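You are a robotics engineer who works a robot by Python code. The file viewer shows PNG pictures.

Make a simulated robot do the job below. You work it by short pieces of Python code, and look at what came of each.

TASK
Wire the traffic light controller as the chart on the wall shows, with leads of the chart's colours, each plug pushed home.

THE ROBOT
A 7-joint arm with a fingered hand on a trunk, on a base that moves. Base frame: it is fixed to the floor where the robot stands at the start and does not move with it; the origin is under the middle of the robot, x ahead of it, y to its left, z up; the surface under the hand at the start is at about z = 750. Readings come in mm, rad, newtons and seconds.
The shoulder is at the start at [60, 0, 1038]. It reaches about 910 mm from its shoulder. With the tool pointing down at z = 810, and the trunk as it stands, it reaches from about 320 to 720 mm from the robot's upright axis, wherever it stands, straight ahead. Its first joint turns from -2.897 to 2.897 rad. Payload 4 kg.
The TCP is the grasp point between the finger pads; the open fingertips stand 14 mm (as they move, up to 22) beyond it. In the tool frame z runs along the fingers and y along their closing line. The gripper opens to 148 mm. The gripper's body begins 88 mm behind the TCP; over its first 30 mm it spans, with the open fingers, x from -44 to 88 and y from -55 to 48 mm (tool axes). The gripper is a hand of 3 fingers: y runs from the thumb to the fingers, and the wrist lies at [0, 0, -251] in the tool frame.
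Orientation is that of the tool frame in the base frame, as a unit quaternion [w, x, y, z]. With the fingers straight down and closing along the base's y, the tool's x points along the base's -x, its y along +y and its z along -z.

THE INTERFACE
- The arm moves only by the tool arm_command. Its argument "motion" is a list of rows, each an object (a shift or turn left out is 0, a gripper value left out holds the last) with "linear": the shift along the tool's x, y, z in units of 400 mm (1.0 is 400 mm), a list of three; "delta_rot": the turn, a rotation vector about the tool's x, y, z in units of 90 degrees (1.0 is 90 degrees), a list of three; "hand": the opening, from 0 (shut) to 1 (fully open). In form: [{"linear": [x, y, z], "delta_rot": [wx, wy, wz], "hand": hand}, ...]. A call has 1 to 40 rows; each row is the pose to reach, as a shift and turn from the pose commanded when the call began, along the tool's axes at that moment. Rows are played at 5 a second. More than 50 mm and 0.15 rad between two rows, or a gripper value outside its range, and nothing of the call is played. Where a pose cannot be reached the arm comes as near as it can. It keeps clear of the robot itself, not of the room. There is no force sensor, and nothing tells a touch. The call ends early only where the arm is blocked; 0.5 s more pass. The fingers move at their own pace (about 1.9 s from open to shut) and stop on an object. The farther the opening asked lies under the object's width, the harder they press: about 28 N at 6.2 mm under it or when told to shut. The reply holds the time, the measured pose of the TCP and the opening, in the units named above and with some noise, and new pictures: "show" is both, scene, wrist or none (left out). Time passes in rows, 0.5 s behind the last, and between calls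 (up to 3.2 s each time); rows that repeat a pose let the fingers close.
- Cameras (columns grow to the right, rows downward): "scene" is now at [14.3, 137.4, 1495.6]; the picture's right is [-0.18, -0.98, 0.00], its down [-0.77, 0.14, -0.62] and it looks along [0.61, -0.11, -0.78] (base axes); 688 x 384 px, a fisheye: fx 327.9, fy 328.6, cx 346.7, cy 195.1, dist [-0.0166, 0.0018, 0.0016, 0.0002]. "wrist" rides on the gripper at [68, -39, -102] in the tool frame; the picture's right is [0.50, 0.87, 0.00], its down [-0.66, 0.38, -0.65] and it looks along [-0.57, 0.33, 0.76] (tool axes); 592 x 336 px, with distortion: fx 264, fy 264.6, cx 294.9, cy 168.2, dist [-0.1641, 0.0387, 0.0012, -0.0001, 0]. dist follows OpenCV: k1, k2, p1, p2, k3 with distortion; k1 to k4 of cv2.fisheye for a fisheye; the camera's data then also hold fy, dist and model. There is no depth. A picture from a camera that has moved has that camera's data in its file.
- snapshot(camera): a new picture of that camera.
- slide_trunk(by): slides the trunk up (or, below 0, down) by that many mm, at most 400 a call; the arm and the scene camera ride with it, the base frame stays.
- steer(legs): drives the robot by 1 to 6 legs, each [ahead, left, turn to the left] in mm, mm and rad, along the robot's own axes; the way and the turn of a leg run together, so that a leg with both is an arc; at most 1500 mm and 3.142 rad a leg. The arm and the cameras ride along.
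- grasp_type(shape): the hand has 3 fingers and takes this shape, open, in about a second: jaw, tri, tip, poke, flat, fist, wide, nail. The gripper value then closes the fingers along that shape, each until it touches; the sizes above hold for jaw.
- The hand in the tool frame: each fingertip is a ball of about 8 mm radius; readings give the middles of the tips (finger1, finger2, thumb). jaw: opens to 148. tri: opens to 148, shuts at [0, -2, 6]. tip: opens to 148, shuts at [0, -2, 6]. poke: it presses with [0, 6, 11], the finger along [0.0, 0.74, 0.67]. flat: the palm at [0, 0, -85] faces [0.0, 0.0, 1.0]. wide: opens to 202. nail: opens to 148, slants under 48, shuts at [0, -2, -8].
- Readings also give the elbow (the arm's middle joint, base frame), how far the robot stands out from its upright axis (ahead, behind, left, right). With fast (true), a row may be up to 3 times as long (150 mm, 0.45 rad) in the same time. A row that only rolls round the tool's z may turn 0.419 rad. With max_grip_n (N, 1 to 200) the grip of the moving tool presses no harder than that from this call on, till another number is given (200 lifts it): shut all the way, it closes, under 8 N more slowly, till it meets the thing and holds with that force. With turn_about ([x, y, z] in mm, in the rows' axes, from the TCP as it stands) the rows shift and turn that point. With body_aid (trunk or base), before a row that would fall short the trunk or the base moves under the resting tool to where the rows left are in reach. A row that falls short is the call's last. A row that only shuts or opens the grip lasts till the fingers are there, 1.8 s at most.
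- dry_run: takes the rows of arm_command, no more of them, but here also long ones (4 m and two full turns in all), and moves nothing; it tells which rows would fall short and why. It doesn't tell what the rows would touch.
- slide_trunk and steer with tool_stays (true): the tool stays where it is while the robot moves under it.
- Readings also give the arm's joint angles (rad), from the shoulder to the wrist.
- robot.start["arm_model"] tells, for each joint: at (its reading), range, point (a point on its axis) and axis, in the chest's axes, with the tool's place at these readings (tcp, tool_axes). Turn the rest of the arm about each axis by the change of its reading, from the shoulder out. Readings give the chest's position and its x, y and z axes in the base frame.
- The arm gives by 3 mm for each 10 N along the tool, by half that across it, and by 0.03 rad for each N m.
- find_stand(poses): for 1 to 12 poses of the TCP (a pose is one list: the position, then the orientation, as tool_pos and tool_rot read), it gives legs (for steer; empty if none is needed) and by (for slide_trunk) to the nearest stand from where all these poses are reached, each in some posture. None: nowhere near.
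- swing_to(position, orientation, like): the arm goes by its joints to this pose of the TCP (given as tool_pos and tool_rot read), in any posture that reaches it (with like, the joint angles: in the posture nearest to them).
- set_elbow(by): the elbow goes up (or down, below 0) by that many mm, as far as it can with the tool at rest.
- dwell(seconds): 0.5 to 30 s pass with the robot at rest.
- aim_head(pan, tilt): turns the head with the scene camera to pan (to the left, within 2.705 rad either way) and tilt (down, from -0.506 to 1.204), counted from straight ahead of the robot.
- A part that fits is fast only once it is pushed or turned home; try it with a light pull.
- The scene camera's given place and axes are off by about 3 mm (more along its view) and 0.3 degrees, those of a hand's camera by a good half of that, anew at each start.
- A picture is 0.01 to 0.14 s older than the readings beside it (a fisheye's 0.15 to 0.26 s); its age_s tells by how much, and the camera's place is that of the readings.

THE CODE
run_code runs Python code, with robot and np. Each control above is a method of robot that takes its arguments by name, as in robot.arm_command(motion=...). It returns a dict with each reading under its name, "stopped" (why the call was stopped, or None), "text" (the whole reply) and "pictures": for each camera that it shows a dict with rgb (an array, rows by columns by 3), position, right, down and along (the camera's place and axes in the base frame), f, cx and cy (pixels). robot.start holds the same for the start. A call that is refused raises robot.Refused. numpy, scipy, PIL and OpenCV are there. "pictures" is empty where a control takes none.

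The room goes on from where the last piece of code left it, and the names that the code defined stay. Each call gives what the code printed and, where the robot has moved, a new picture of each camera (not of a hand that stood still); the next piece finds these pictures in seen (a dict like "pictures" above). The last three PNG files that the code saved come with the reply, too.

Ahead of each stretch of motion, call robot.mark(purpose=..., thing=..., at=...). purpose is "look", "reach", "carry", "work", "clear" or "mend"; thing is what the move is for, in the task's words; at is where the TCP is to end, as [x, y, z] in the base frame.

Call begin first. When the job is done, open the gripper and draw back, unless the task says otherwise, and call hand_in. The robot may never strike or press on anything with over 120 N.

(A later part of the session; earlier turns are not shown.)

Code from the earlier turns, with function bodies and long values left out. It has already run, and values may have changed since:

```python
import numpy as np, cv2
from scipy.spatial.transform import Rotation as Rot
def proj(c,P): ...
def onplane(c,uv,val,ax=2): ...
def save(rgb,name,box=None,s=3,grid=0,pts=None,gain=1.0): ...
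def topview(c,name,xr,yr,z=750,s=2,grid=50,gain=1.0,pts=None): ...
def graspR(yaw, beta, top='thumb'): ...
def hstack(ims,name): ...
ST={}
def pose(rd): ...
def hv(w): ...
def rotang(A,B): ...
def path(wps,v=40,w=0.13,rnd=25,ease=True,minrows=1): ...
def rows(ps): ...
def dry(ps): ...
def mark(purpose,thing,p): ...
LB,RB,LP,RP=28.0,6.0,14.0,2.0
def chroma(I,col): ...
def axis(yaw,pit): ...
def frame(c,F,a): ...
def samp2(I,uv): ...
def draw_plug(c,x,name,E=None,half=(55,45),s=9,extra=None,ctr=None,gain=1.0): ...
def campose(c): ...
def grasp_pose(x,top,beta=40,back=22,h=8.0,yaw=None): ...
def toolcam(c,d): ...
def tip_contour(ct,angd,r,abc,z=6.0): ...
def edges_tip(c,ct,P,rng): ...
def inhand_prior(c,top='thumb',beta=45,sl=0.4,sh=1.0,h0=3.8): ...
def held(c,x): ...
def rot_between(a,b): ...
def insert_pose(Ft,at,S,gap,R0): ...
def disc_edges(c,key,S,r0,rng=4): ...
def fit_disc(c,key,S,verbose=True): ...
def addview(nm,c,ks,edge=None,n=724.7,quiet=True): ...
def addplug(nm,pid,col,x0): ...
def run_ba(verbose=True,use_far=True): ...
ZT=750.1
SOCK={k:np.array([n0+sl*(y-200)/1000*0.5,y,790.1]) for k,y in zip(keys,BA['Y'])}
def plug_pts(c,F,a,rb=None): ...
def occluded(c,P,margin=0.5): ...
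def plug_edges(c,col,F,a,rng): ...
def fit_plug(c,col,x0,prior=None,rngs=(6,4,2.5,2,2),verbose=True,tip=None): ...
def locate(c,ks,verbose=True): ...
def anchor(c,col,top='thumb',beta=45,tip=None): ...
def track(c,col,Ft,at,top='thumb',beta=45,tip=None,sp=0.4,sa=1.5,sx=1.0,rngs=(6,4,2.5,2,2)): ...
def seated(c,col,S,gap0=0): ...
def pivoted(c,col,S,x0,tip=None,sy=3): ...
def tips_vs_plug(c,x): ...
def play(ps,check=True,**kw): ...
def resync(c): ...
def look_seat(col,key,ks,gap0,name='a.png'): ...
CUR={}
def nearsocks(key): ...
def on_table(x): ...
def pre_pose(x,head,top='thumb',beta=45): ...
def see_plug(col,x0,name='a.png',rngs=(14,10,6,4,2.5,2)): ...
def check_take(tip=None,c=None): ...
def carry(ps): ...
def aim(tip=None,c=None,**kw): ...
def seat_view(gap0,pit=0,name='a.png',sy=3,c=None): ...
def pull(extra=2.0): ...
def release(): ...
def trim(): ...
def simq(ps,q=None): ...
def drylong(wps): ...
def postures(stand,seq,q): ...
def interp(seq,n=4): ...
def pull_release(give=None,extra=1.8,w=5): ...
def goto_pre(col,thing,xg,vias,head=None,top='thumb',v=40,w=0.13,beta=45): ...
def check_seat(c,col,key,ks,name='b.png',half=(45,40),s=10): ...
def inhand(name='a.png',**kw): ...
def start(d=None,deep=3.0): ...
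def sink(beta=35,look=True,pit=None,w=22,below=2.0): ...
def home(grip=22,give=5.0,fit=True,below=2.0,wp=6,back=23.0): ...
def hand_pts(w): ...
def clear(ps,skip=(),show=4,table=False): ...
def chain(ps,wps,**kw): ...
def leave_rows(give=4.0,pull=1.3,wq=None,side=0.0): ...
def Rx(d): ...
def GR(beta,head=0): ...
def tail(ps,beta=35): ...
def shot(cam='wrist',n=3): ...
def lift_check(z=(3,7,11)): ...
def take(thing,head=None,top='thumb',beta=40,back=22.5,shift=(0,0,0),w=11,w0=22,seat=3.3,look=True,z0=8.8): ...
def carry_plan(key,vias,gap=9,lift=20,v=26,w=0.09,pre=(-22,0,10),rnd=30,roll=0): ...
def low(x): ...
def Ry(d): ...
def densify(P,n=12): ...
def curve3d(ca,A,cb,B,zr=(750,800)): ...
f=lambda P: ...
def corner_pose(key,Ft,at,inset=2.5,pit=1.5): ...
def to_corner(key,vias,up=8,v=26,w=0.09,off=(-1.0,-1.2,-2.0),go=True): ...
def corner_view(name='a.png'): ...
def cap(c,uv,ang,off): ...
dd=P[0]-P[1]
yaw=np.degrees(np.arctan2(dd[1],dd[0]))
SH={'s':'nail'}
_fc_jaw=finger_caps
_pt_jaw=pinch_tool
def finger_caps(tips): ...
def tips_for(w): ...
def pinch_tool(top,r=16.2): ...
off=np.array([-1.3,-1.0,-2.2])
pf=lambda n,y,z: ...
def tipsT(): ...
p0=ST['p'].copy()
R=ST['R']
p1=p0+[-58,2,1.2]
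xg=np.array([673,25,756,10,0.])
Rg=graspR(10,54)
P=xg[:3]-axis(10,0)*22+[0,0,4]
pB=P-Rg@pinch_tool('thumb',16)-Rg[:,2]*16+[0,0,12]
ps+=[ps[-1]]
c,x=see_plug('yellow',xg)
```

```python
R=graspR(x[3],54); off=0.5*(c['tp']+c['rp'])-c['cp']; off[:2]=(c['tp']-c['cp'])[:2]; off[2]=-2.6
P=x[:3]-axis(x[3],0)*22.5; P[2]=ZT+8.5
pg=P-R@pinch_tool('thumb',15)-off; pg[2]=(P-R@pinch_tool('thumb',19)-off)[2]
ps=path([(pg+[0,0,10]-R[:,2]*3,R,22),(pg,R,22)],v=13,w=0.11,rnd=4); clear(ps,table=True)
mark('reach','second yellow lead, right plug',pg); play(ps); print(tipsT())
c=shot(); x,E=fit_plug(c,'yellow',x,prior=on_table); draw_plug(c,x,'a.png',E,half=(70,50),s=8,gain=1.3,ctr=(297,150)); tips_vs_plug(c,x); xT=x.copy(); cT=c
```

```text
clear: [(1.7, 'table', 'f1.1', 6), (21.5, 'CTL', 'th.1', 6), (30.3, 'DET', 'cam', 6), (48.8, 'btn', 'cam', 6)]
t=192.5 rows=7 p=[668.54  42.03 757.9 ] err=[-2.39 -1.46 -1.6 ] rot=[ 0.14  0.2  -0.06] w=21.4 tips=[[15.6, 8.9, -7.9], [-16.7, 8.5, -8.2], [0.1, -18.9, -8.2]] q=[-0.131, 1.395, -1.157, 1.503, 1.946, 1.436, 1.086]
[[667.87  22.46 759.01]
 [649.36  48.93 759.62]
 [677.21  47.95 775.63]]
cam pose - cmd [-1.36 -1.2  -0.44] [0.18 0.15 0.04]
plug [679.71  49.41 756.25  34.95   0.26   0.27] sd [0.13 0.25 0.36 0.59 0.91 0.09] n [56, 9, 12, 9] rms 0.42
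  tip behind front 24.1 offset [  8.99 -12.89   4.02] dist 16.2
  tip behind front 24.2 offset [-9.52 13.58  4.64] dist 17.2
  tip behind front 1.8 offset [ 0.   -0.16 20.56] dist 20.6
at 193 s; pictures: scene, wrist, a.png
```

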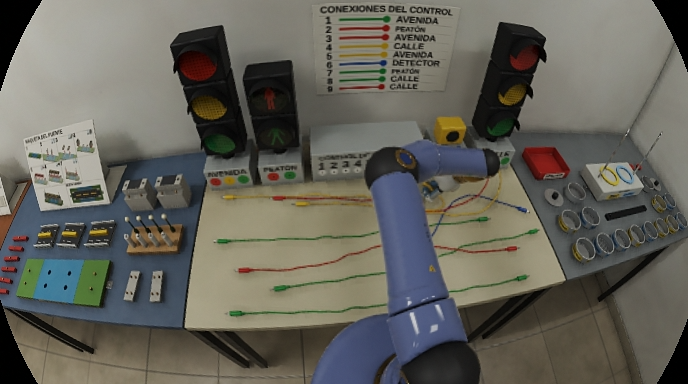

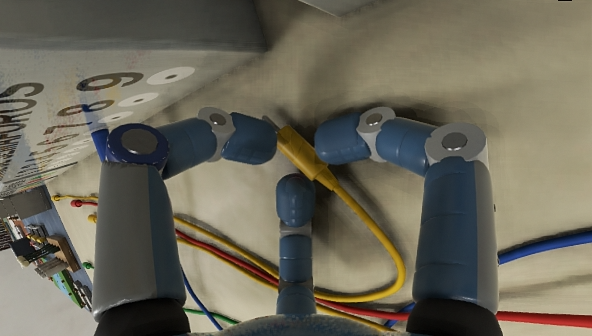

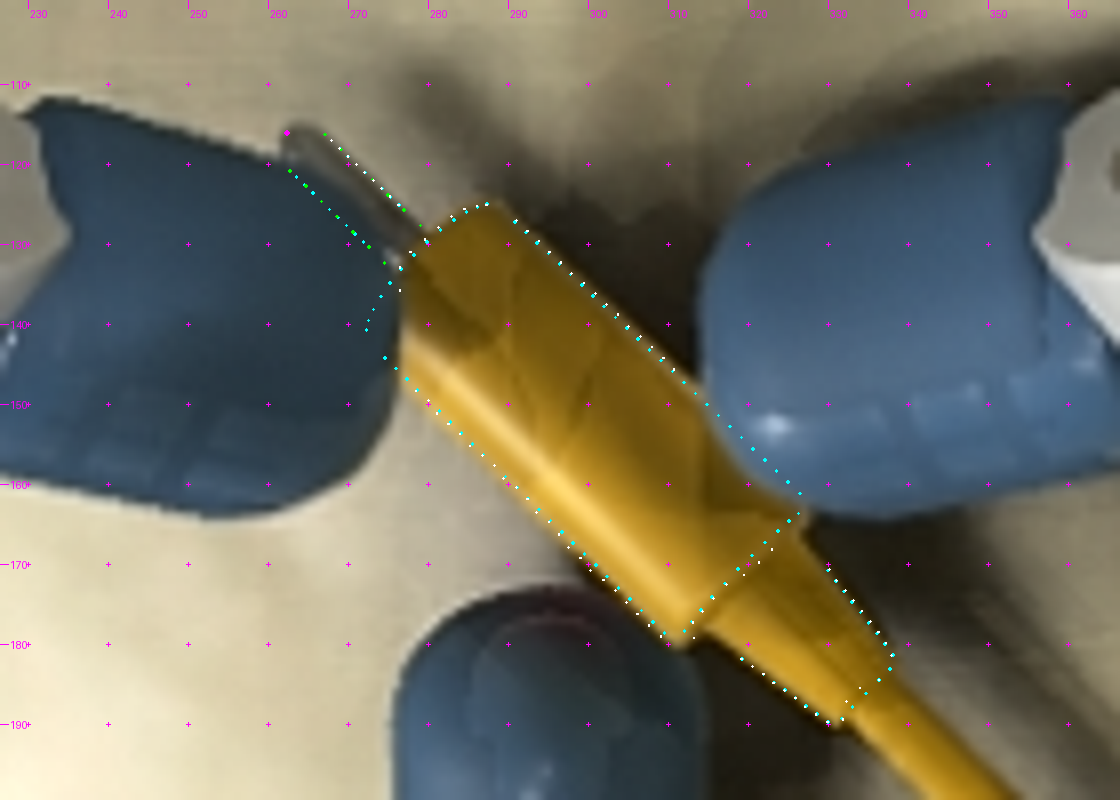

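```python
p0=ST['p'].copy(); R=ST['R']
play([(p0+[0,0,-1.2],R,0)],max_grip_n=5); print(tipsT())
c1=shot(); im1=save(c1['rgb'],None,(240,100,360,200),s=6,gain=1.4,grid=10)
mark('carry','second yellow lead, right plug',p0+[0,0,14])
play([(p0+[0,0,6],R,0),(p0+[0,0,14],R,0)]); print(tipsT())
c2=shot(); im2=save(c2['rgb'],None,(240,100,360,200),s=6,gain=1.4,grid=10); hstack([im1,im2],'a.png')
```

```text
t=193.2 rows=1 p=[668.73  40.93 757.4 ] err=[-2.2  -2.56 -0.9 ] rot=[ 0.18  0.22 -0.21] w=10.8 tips=[[12.1, 5.9, -8.2], [-13.2, 6.3, -8.2], [-0.3, -11.5, -8.1]] q=[-0.129, 1.396, -1.155, 1.499, 1.948, 1.433, 1.087]
[[667.84  25.51 760.52]
 [653.04  46.03 760.41]
 [672.33  43.75 770.71]]
cam pose - cmd [-0.89 -1.53  0.17] [ 0.16  0.28 -0.  ]
t=194.0 rows=2 p=[669.31  41.68 771.8 ] err=[-1.62 -1.82 -1.7 ] rot=[ 0.18  0.22 -0.21] w=10.4 tips=[[12.1, 5.9, -8.2], [-12.5, 5.8, -7.8], [-0.5, -10.4, -10.3]] q=[-0.14, 1.384, -1.182, 1.51, 1.941, 1.456, 1.1]
[[668.42  26.25 774.92]
 [654.54  46.57 774.77]
 [671.01  43.4  786.24]]
cam pose - cmd [-1.99 -2.87 -1.85] [ 0.05  0.3  -0.09]
at 194 s; pictures: scene, wrist, a.png
```

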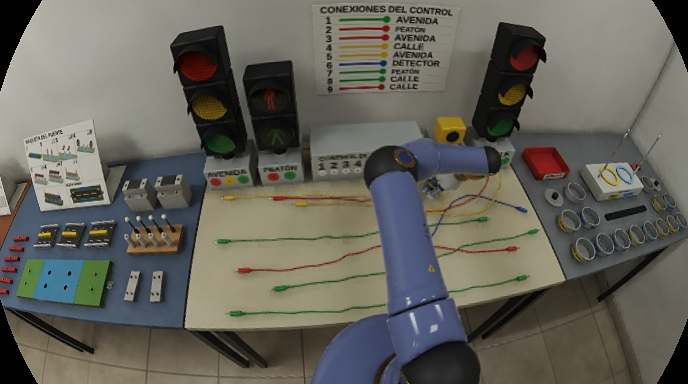

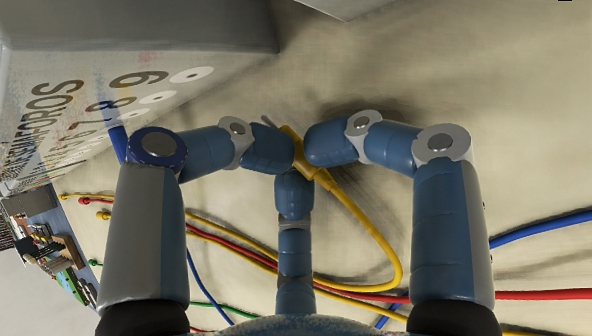

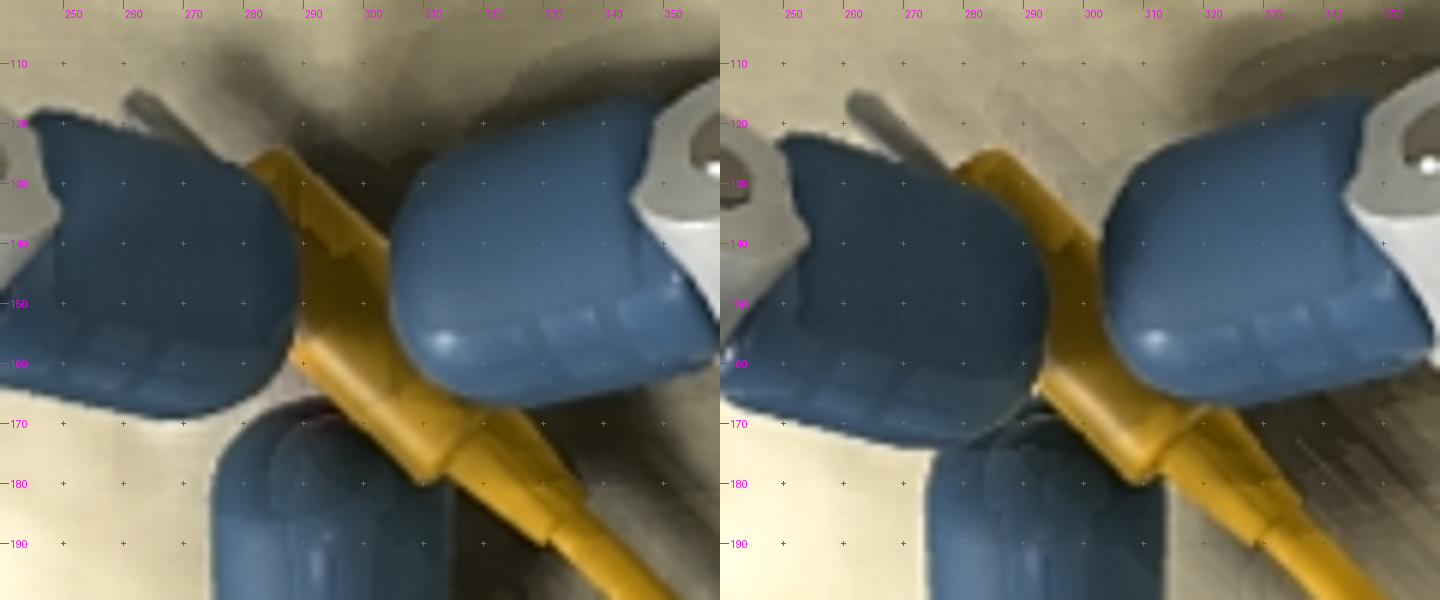

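```python
rd=robot.dwell(seconds=2.0); ST['rd']=rd; print(rd['fingertips'],rd['grip_width'])
c3=shot(); im1=save(c3['rgb'],None,(240,100,360,200),s=6,gain=1.4,grid=10)
play([(ST['p'],ST['R'],0)]*2,max_grip_n=10)
c4=shot(); im2=save(c4['rgb'],None,(240,100,360,200),s=6,gain=1.4,grid=10); hstack([im1,im2],'a.png')
```

```text
[[11.8, 6.3, -9.2], [-11.6, 6.0, -7.9], [-0.5, -10.4, -10.3]] 11.0
cam pose - cmd [-1.94 -2.96 -1.86] [ 0.06  0.29 -0.08]
t=197.1 rows=2 p=[669.31  41.68 771.8 ] err=[-1.62 -1.82 -1.7 ] rot=[ 0.18  0.22 -0.21] w=10.2 tips=[[11.0, 3.6, -8.1], [-12.2, 6.0, -8.0], [-0.3, -7.1, -11.5]] q=[-0.14, 1.384, -1.182, 1.51, 1.941, 1.456, 1.098]
cam pose - cmd [-1.94 -2.96 -1.86] [ 0.05  0.28 -0.08]
at 197 s; pictures: scene, wrist, a.png
```

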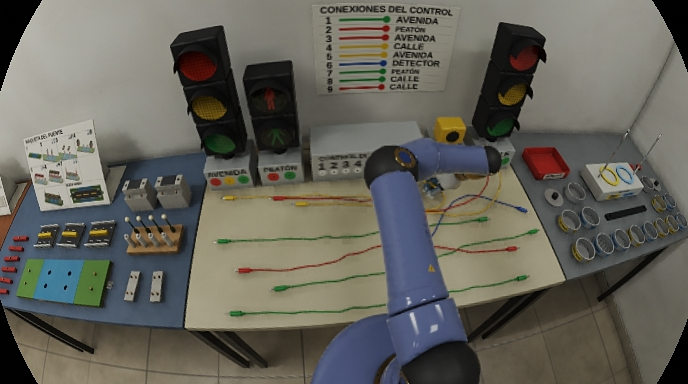

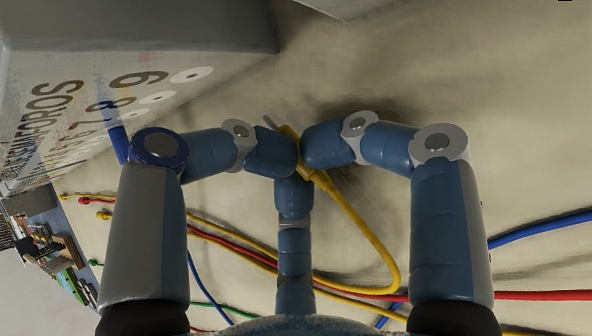

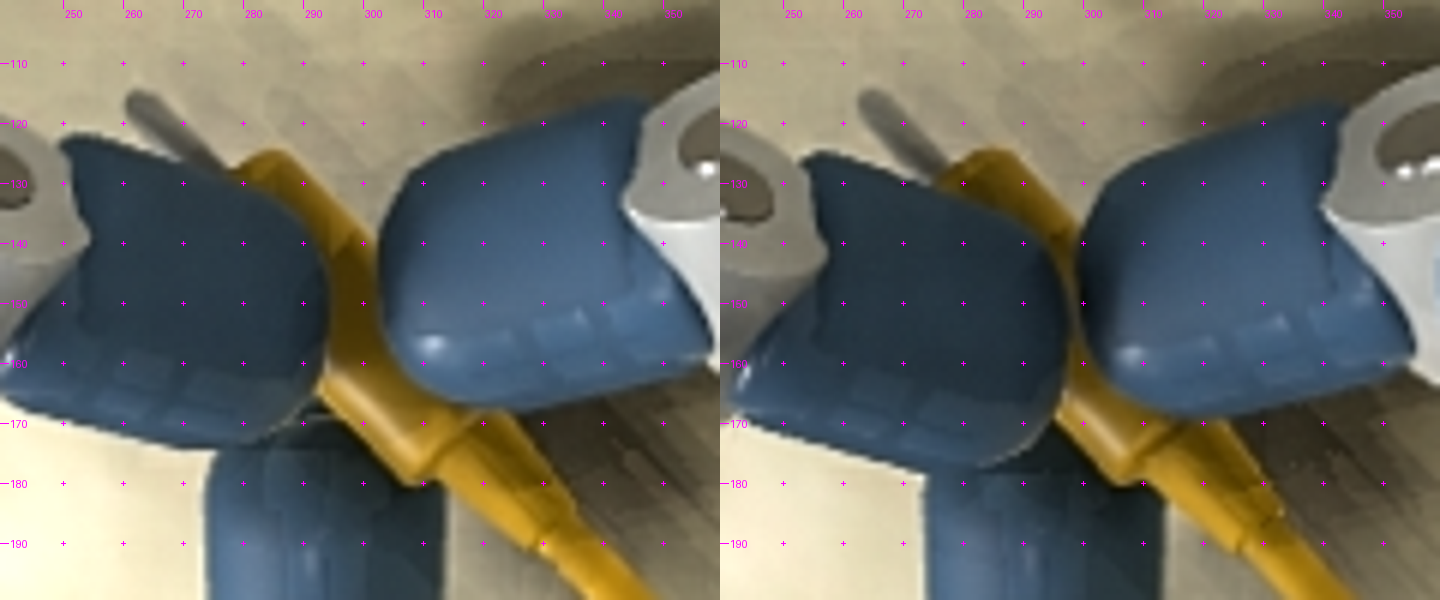

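```python
CUR.update(col='yellow',top='thumb',beta=54,w=0,thing='second yellow lead, right plug')
CUR['Ft'],CUR['at']=held(cT,xT)
x,E=track(c4,'yellow',CUR['Ft'],CUR['at'],'thumb',54,sp=0.7,sa=2); tips_vs_plug(c4,x); draw_plug(c4,x,'a.png',E,half=(60,50),s=8,gain=1.4,ctr=(297,150))
CUR['cl'],CUR['xl']=c4,x; CUR['Ft'],CUR['at']=held(c4,x)
TIPS=np.array(ST['rd']['fingertips']); _tf=tips_for
def tips_for(w): return TIPS if (w==0 and SH['s']=='nail') else _tf(w)
ps=carry_plan('s5',[([625,90,805],25,54),([612,190,812],5,54)],lift=np.array([-8,0,16.]),roll=-22,pre=(-28,0,12))
clear(ps); dry(ps)
pI,RI=ps[-1][0]-[1,1.3,1.7],ps[-1][1]; Pm=TIPS[:2].mean(0)
for depth,db in ((3,0),(6,0),(8,5),(14,10),(14,14),(14,18)):
    Q=pI+RI@Pm+[9.7+depth,0,0]; R=Rot.from_rotvec(-np.radians(db)*(Rx(-22)@[0,1,0])).as_matrix()@RI
    print(depth,db,end=' '); clear([(Q-R@Pm,R,0)],show=2)
```

```text
plug [680.17  48.71 768.52  32.43  -2.92   0.16] sd [0.19 0.35 0.55 0.75 1.14 0.12] n [32, 7, 12, 18] rms 0.59
in hand: front 24.5 ahead of pinch, lat 1.4, up -5.5, yaw -2.8, pitch -2.7
  tip behind front 21.3 offset [  6.87 -10.19   6.47] dist 13.9
  tip behind front 24.2 offset [-5.58  9.25  4.92] dist 11.9
  tip behind front 15.6 offset [ 1.06 -0.17 15.82] dist 15.9
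clear: [(13.7, 'CTL', 'th.2', 14), (16.0, 's6', 'f1.0', 14), (39.9, 'DET', 'f1.1', 0), (51.5, 'btn', 'cam', 0)]
15 rows; every row is in reach
fingertips at the last pose, as now bent (base frame): [[706.0, -39.0, 801.0], [711.0, -19.0, 791.0], [717.0, -28.0, 806.0]]
3 0 clear: [(2.0, 'CTL', 'th.2', 0), (10.1, 's6', 'f1.0', 0)]
6 0 clear: [(-1.0, 'CTL', 'th.2', 0), (9.0, 's6', 'f1.0', 0)]
8 5 clear: [(0.3, 'CTL', 'th.1', 0), (7.9, 's6', 'f1.0', 0)]
14 10 clear: [(-3.0, 'CTL', 'th.1', 0), (5.8, 's6', 'f1.1', 0)]
14 14 clear: [(-0.7, 'CTL', 'th.1', 0), (5.2, 's6', 'f1.1', 0)]
14 18 clear: [(1.6, 'CTL', 'th.1', 0), (4.6, 's6', 'f1.1', 0)]
at 197 s; pictures: scene, wrist, a.png
```

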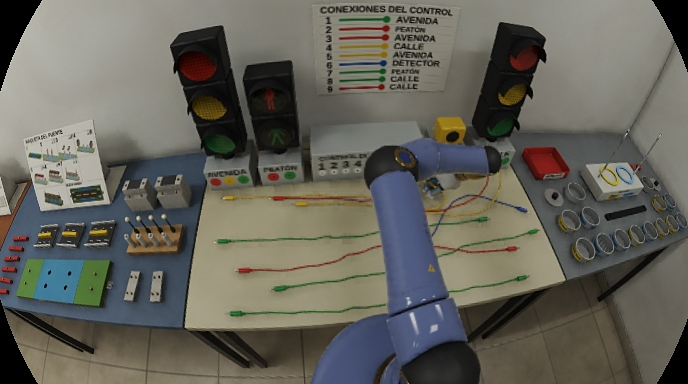

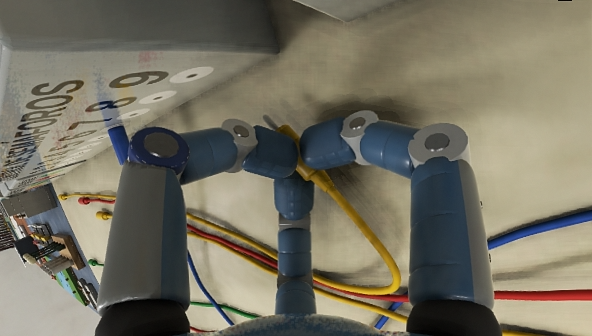

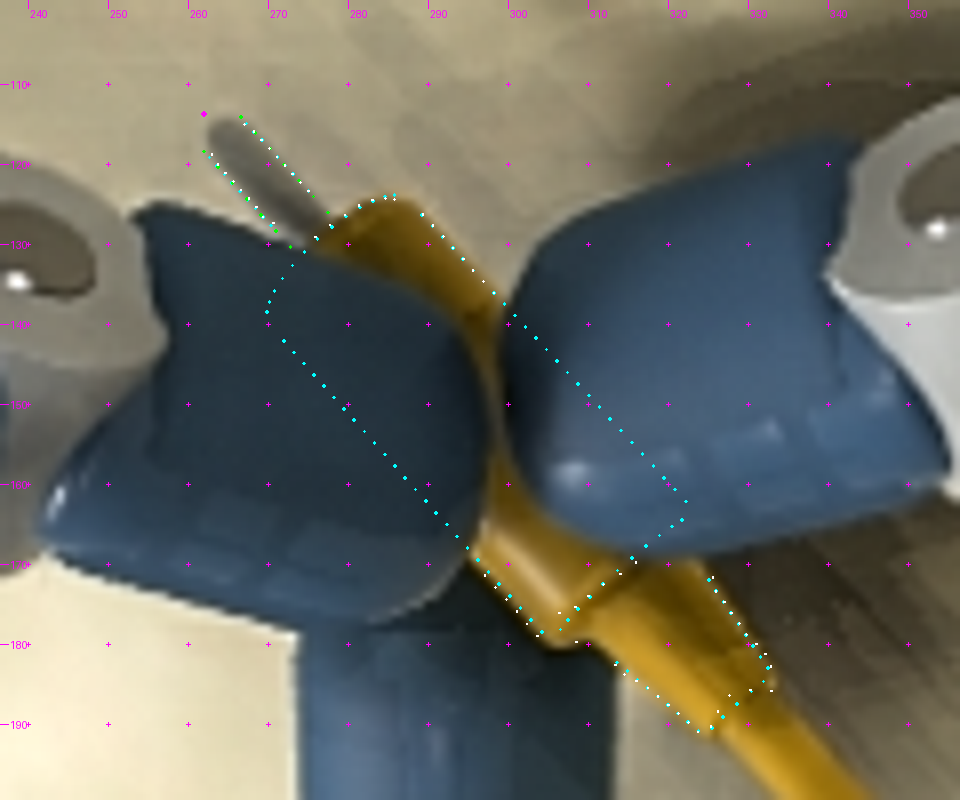

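```python
CUR['ks']=['s4','s5','s6','s7']; d=carry(ps)
```

```text
t=200.9 rows=15 p=[684.35 214.29 792.8 ] err=[-0.53 -1.68 -1.59] rot=[-0.11  0.22 -0.05] w=8.4 tips=[[10.7, 4.4, -8.0], [-13.3, 5.0, -9.1], [0.3, -8.1, -9.5]] q=[-0.993, 1.36, -1.236, 1.904, 2.037, 0.569, 1.724]
cam pose - cmd [-0.77 -0.86 -1.75] [-0.02  0.27  0.08]
sockets shift [-1.    0.47  0.21  0.02] sd [0.09 0.04 0.17 0.03] [('s5', 48), ('s6', 38), ('s7', 23)] expected [-0.12  0.41 -0.08]
plug [697.85 213.2  788.95  -5.63  -2.86   0.05] sd [0.13 0.12 0.47 0.27 1.03 0.11] n [32, 8, 12, 16] rms 0.72
in hand: front 24.8 ahead of pinch, lat 2.0, up -5.1, yaw -7.1, pitch -7.2
hole - pin tip [8.78 3.24 2.05] plug yaw,pitch [-5.63 -2.86]
at 201 s; pictures: scene, wrist, a.png
```

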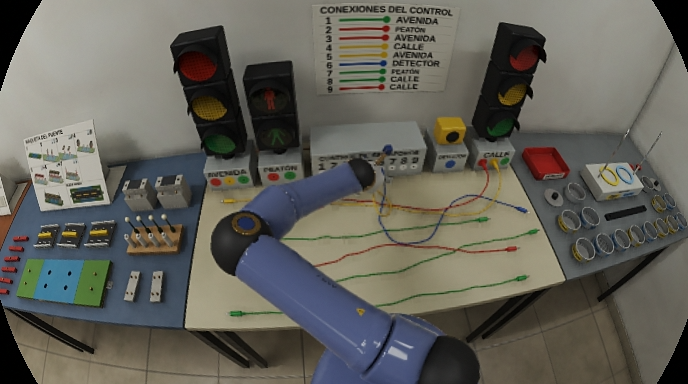

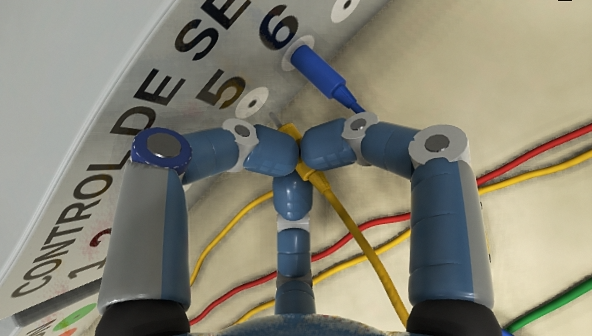

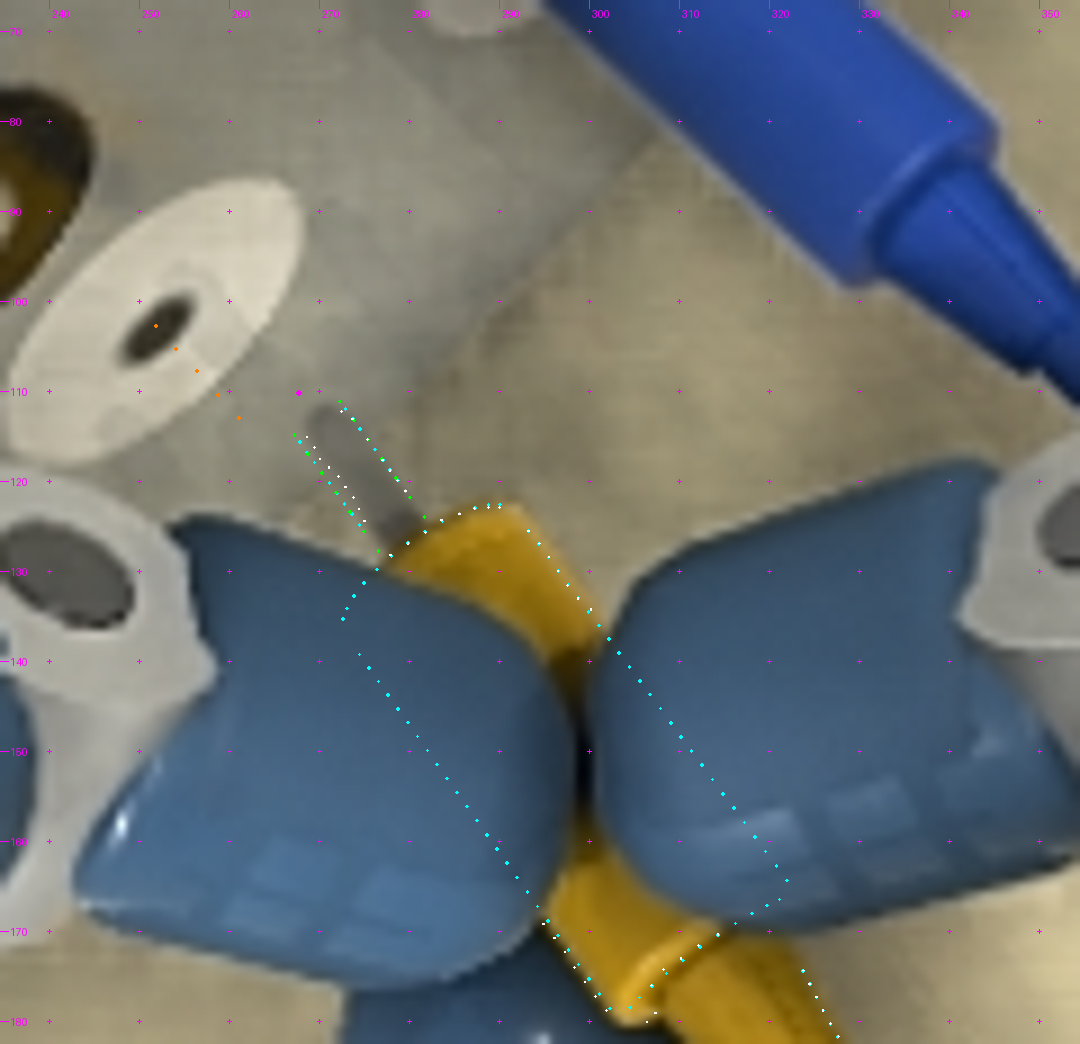

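```python
def fit_held(c,x0,tip=None,h0=5.3,sh=1.2,sl=0.5,name='a.png',extra=None):
    top,beta=CUR['top'],CUR['beta']; G=c['tR']@graspR(0,beta,top).T; Pm=c['tp']+c['tR']@c['tips'][:2].mean(0)
    def rel(x):
        a=axis(x[3],x[4]); s=(x[:3]-Pm)@a; return s,(x[:3]-a*s-Pm)@G,a
    def pr(x):
        s,d,a=rel(x); return [d[1]/sl,(d[2]+h0)/sh,np.degrees(a@G[:,1])/5,np.degrees(a@G[:,2])/15]
    x,E=fit_plug(c,CUR['col'],x0,prior=pr,tip=tip,rngs=(5,4,2.5,2,2)); s,d,a=rel(x)
    print(f'held: back {s:.1f} lat {d[1]:.1f} up {d[2]:.1f} yaw {np.degrees(a@G[:,1]):.1f} pitch {np.degrees(a@G[:,2]):.1f}')
    if name: draw_plug(c,x,name,E,half=(62,58),s=9,gain=1.4,ctr=(292,145),extra=extra)
    return x
c=CUR['ca']; S=CUR['Sc']+c['tp']-c['cp']
for tip in (None,np.array([269.6,111.3])):
    x=fit_held(c,CUR['xa'],tip=tip,extra=np.array([S-[t,0,0] for t in range(0,14,2)])); print('hole - tip',S-(x[:3]+axis(x[3],x[4])*LP))
```

```text
plug [697.63 213.22 788.78  -5.2   -5.42   0.02] sd [0.2  0.14 0.6  0.33 1.33 0.12] n [32, 8, 12, 15] rms 0.54
held: back 23.4 lat 0.0 up -5.2 yaw -5.7 pitch -9.4
hole - tip [9.03 3.11 2.85]
plug [697.53 213.24 788.07  -4.96  -7.72   0.05] sd [0.19 0.12 0.55 0.24 0.83 0.12] n [32, 9, 11, 15] rms 0.57
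held: back 23.6 lat -0.1 up -5.0 yaw -4.6 pitch -11.4
hole - tip [9.19 3.02 4.11]
at 201 s; pictures: a.png
```

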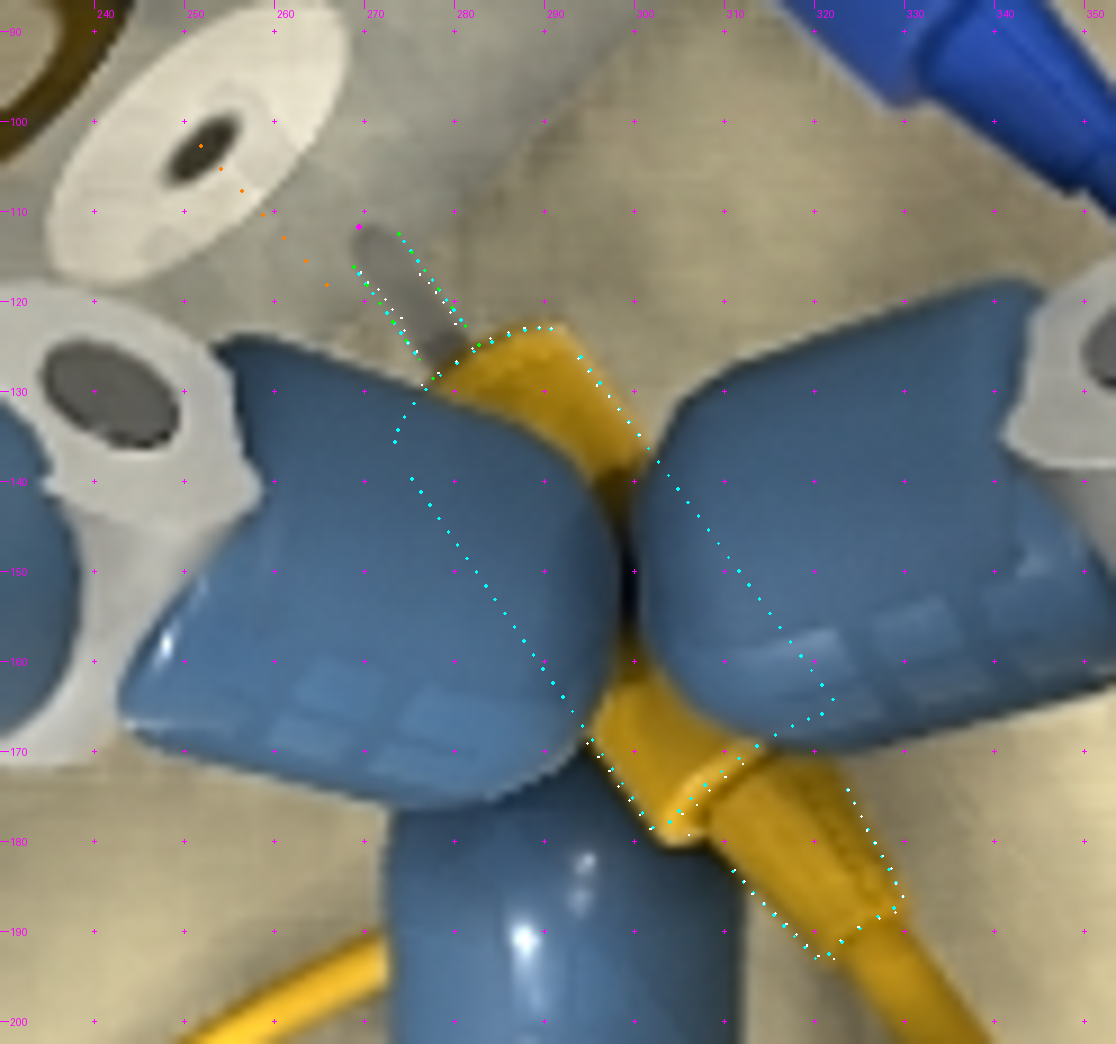

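```python
def align(c,x,gap,go=True,pit=0.0,v=6):
    Ft,at=held(c,x); CUR['Ft'],CUR['at']=Ft,at
    dR=c['tR']@c['cR'].T; a=axis(0,pit); Rm=rot_between(c['tR']@at,a)@c['tR']; R=dR.T@Rm
    p=CUR['Sc']-[gap,0,0]-a*LP-Rm@Ft
    ps=path([(p,R,CUR['w'])],v=v,w=0.07); clear([(q+c['tp']-c['cp'],r,w) for q,r,w in ps[-1:]],show=2)
    if go: mark('work',CUR['thing']+' into socket '+CUR['key'],p); play(ps)
    return ps
def aim2(tip=None,c=None,**kw):
    c=c or shot(); key=CUR['key']; S=SOCK[key]+locate(c,CUR.get('ks') or nearsocks(key))
    F0=c['tp']+c['tR']@CUR['Ft']; a0=c['tR']@CUR['at']
    x=fit_held(c,np.r_[F0,np.degrees(np.arctan2(a0[1],a0[0])),np.degrees(np.arcsin(a0[2]))],tip=tip,extra=np.array([S-[t,0,0] for t in range(0,10,2)]),**kw)
    d=S-(x[:3]+axis(x[3],x[4])*LP); print('hole - pin tip',d,'plug yaw,pitch',x[3:5])
    CUR.update(ca=c,xa=x,d=d,Sc=S-(c['tp']-c['cp'])); return d
align(c,x,3.0); d=aim2()
```

```text
clear: [(10.8, 's6', 'f1.0', 0), (15.0, 'CTL', 'th.1', 0)]
t=202.4 rows=5 p=[688.66 215.01 792.7 ] err=[-1.63 -1.59 -2.07] rot=[-0.07  0.03 -0.1 ] w=8.8 tips=[[11.3, 6.7, -8.7], [-12.0, 6.2, -8.3], [0.7, -8.7, -10.5]] q=[-1.04, 1.508, -1.29, 1.99, 2.438, 0.707, 1.475]
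cam pose - cmd [-1.8  -2.06 -3.66] [-0.17  0.11  0.  ]
sockets shift [-1.76 -1.06 -1.63  0.04] sd [0.12 0.05 0.22 0.03] [('s5', 32), ('s6', 27), ('s7', 35)] expected [-0.09 -0.23 -0.8 ]
plug [701.99 213.62 790.03   0.28   2.74   0.1 ] sd [0.24 0.14 0.59 0.33 1.38 0.12] n [35, 8, 11, 18] rms 0.52
held: back 24.0 lat 0.4 up -3.4 yaw -5.2 pitch -8.9
hole - pin tip [ 3.81 -0.15 -2.22] plug yaw,pitch [0.28 2.74]
at 202 s; pictures: scene, wrist, a.png
```

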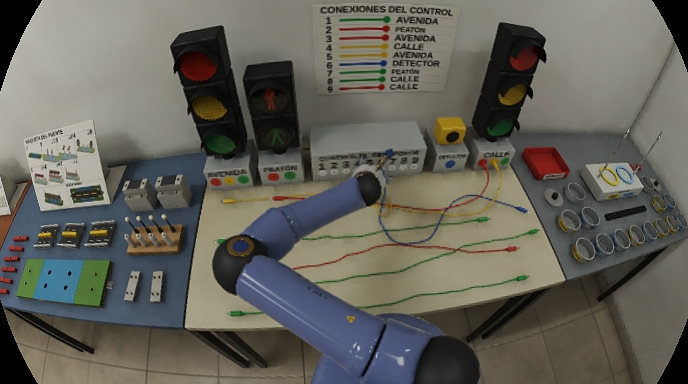

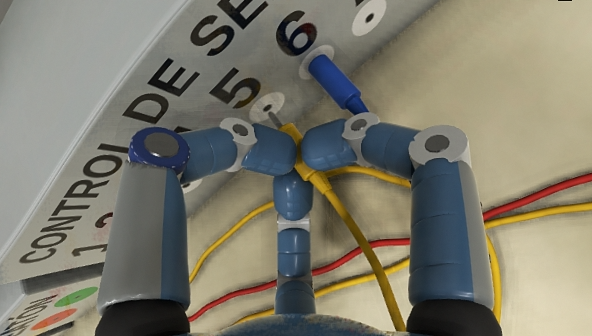

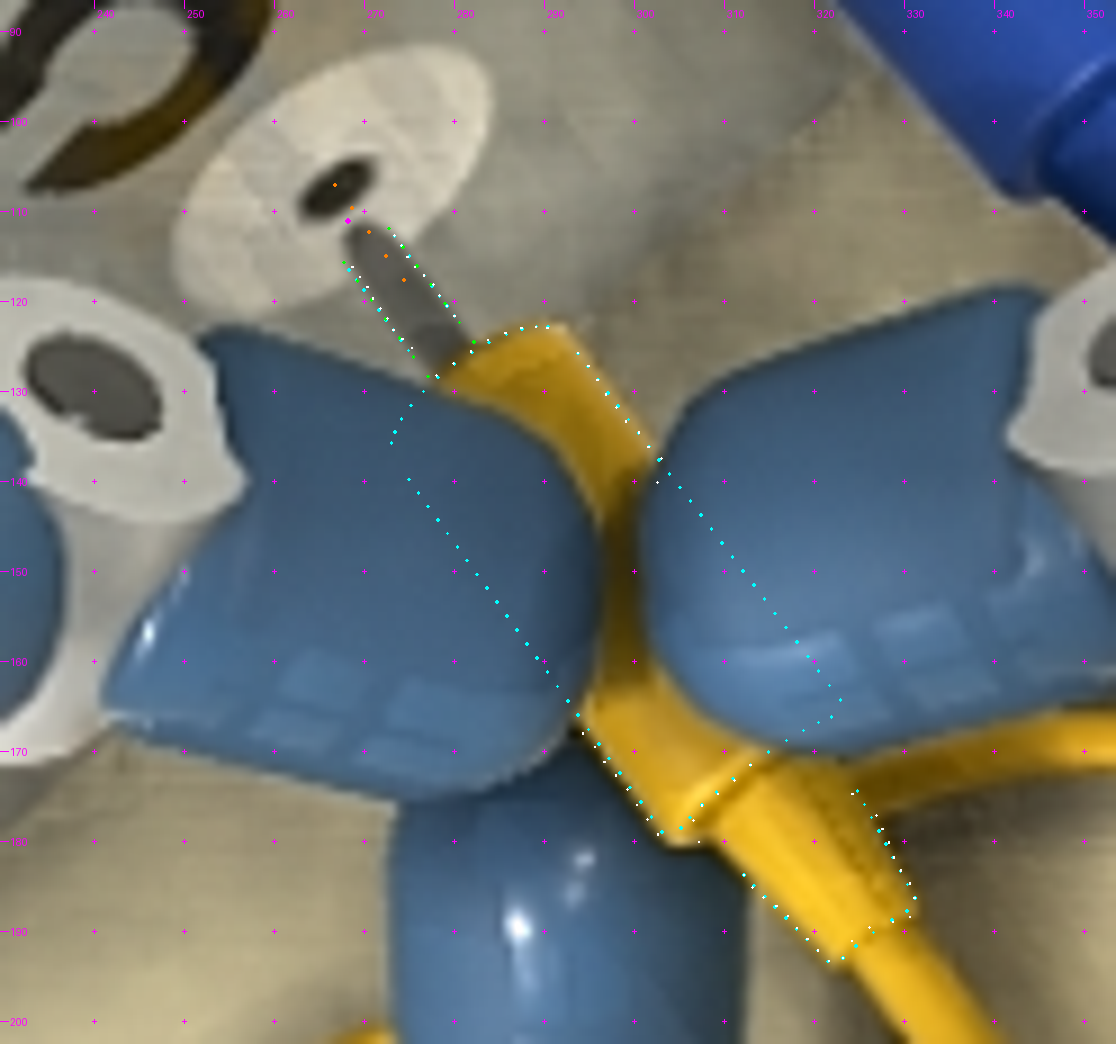

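```python
d1=d.copy(); d2=aim2(tip=np.array([269.0,110.9]),c=CUR['ca']); d=0.5*(d1+d2); print(d)
d[2]=0.7*d[2]
p0=ST['p'].copy(); R=ST['R']; q=p0+d
mark('work',CUR['thing']+' into socket 5',q+[4.5,0,0])
play([(q+[n,0,0],R,0) for n in (-1.5,0.5,2.5,4.5)]); x=seat_view(10.5,0)
```

```text
sockets shift [-1.76 -1.06 -1.63  0.04] sd [0.12 0.05 0.22 0.03] [('s5', 32), ('s6', 27), ('s7', 35)] expected [-0.09 -0.23 -0.8 ]
plug [701.98 213.66 789.63   0.45   1.49   0.11] sd [0.25 0.12 0.52 0.22 0.82 0.12] n [35, 8, 11, 18] rms 0.57
held: back 24.0 lat 0.3 up -3.3 yaw -4.6 pitch -10.0
hole - pin tip [ 3.81 -0.23 -1.52] plug yaw,pitch [0.45 1.49]
[ 3.81 -0.19 -1.87]
t=203.7 rows=4 p=[695.43 216.32 791.3 ] err=[-3.17 -0.1  -2.16] rot=[-0.21  0.05 -0.08] w=8.9 tips=[[9.5, 5.4, -9.7], [-12.6, 4.4, -8.5], [0.0, -8.4, -10.9]] q=[-1.025, 1.504, -1.285, 1.96, 2.424, 0.691, 1.484]
cam pose - cmd [-2.33 -0.58 -2.3 ] [-0.05  0.25 -0.11]
sockets shift [-0.96  0.41 -0.81  0.03] sd [0.09 0.04 0.16 0.03] [('s5', 40), ('s6', 38), ('s7', 45)] expected [ 0.42 -0.24 -0.07]
plug [706.04 215.53 790.09   2.28  -3.96  -0.06] sd [0.53 0.2  0.82 0.46 1.94 0.14] n [34, 6, 11, 17] rms 0.6
pin depth -0.59 yaw 2.3 pitch -4.0
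  tip behind front 20.6 offset [ 0.71 -7.38  6.01] dist 9.5
  tip behind front 19.3 offset [-0.69 12.97 -2.55] dist 13.2
  tip behind front 12.8 offset [ 0.65  5.89 12.76] dist 14.1
at 204 s; pictures: scene, wrist, a.png
```

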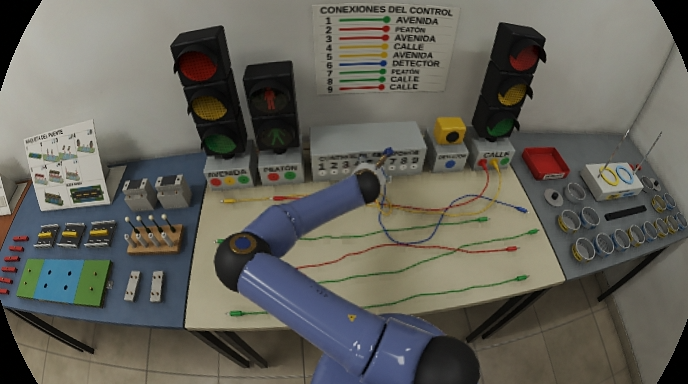

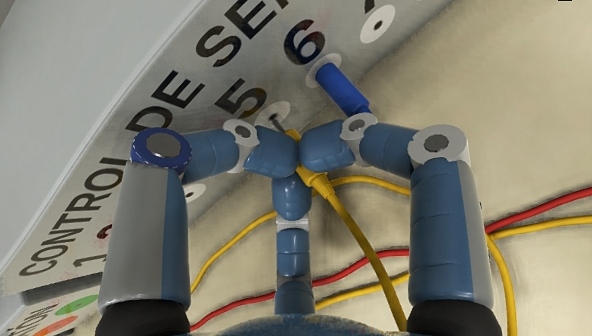

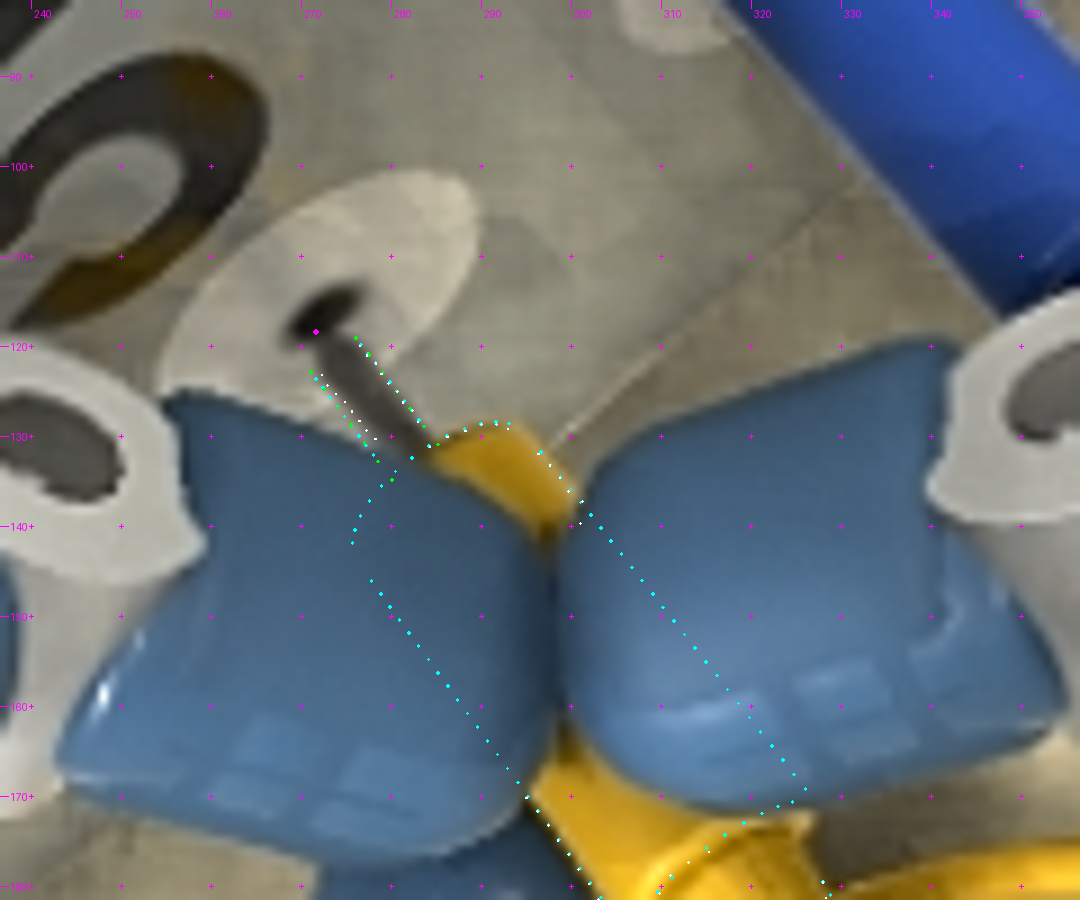

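```python
c=CUR['cs']; S=CUR['S']
save(c['rgb'],'a.png',(258,104,292,138),s=28,gain=1.3,grid=2,pts=proj(c,[S,S-[1.65,0,0]]))
for uv in ([273.6,120.3],[274,121],[273,119.5]): print(uv,onplane(c,[uv],S[0]-1.65,0)[0]-S)
print('px per mm n,y,z',[proj(c,S+e)[0]-proj(c,S)[0] for e in np.eye(3)])
```

```text
[273.6, 120.3] [-1.65  1.04 -1.25]
[274, 121] [-1.65  1.29 -2.13]
[273, 119.5] [-1.65  0.81 -0.16]
px per mm n,y,z [array([-0.97, -1.35]), array([-1.37,  1.25]), array([-0.86, -0.49])]
at 204 s; pictures: a.png
```

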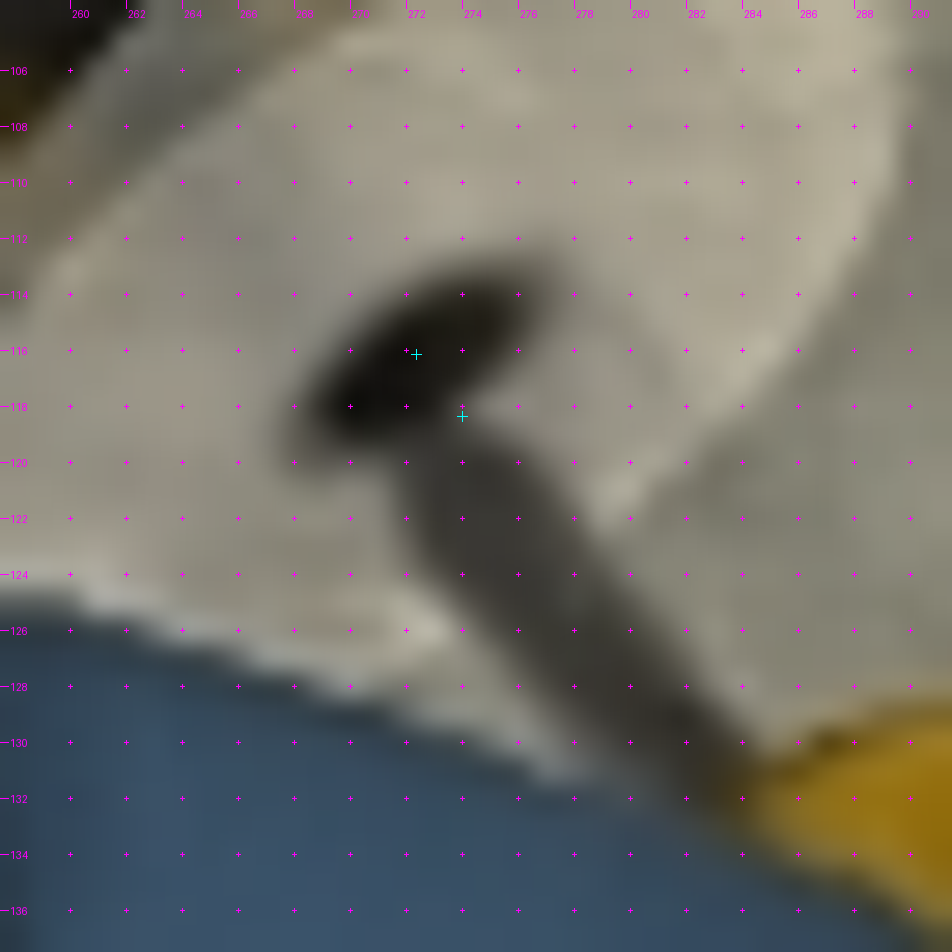

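```python
p0=ST['p'].copy(); R=ST['R']; q=p0+[-1.3,-1.1,2.4]
play([(p0+[-2.2,0,0.3],R,0),(q+[-0.8,0,0],R,0),(q+[0.6,0,0],R,0),(q+[2.2,0,0],R,0),(q+[4,0,0],R,0)]); x=seat_view(10.5,-2)
```

```text
t=205.1 rows=5 p=[699.81 214.83 794.8 ] err=[-1.49 -0.48 -1.06] rot=[-0.07  0.03 -0.1 ] w=8.7 tips=[[9.5, 5.4, -9.7], [-13.0, 4.3, -9.7], [0.0, -8.4, -10.9]] q=[-1.014, 1.497, -1.286, 1.951, 2.416, 0.689, 1.482]
cam pose - cmd [-1.55 -0.31 -2.32] [-0.06  0.14  0.02]
sockets shift [-0.87  0.72 -0.9  -0.  ] sd [0.09 0.04 0.18 0.03] [('s5', 24), ('s6', 38), ('s7', 48)] expected [-0.03  0.09 -0.63]
plug [711.18 215.18 789.3    1.16   0.2    0.17] sd [0.46 0.18 0.67 0.54 2.3  0.14] n [34, 6, 11, 17] rms 0.58
pin depth 4.51 yaw 1.2 pitch 0.2
  tip behind front 21.6 offset [ 0.13 -8.26 10.66] dist 13.5
  tip behind front 22.2 offset [-0.27 12.8   2.7 ] dist 13.1
  tip behind front 13.7 offset [-0.16  5.18 16.85] dist 17.6
at 205 s; pictures: scene, wrist, a.png
```

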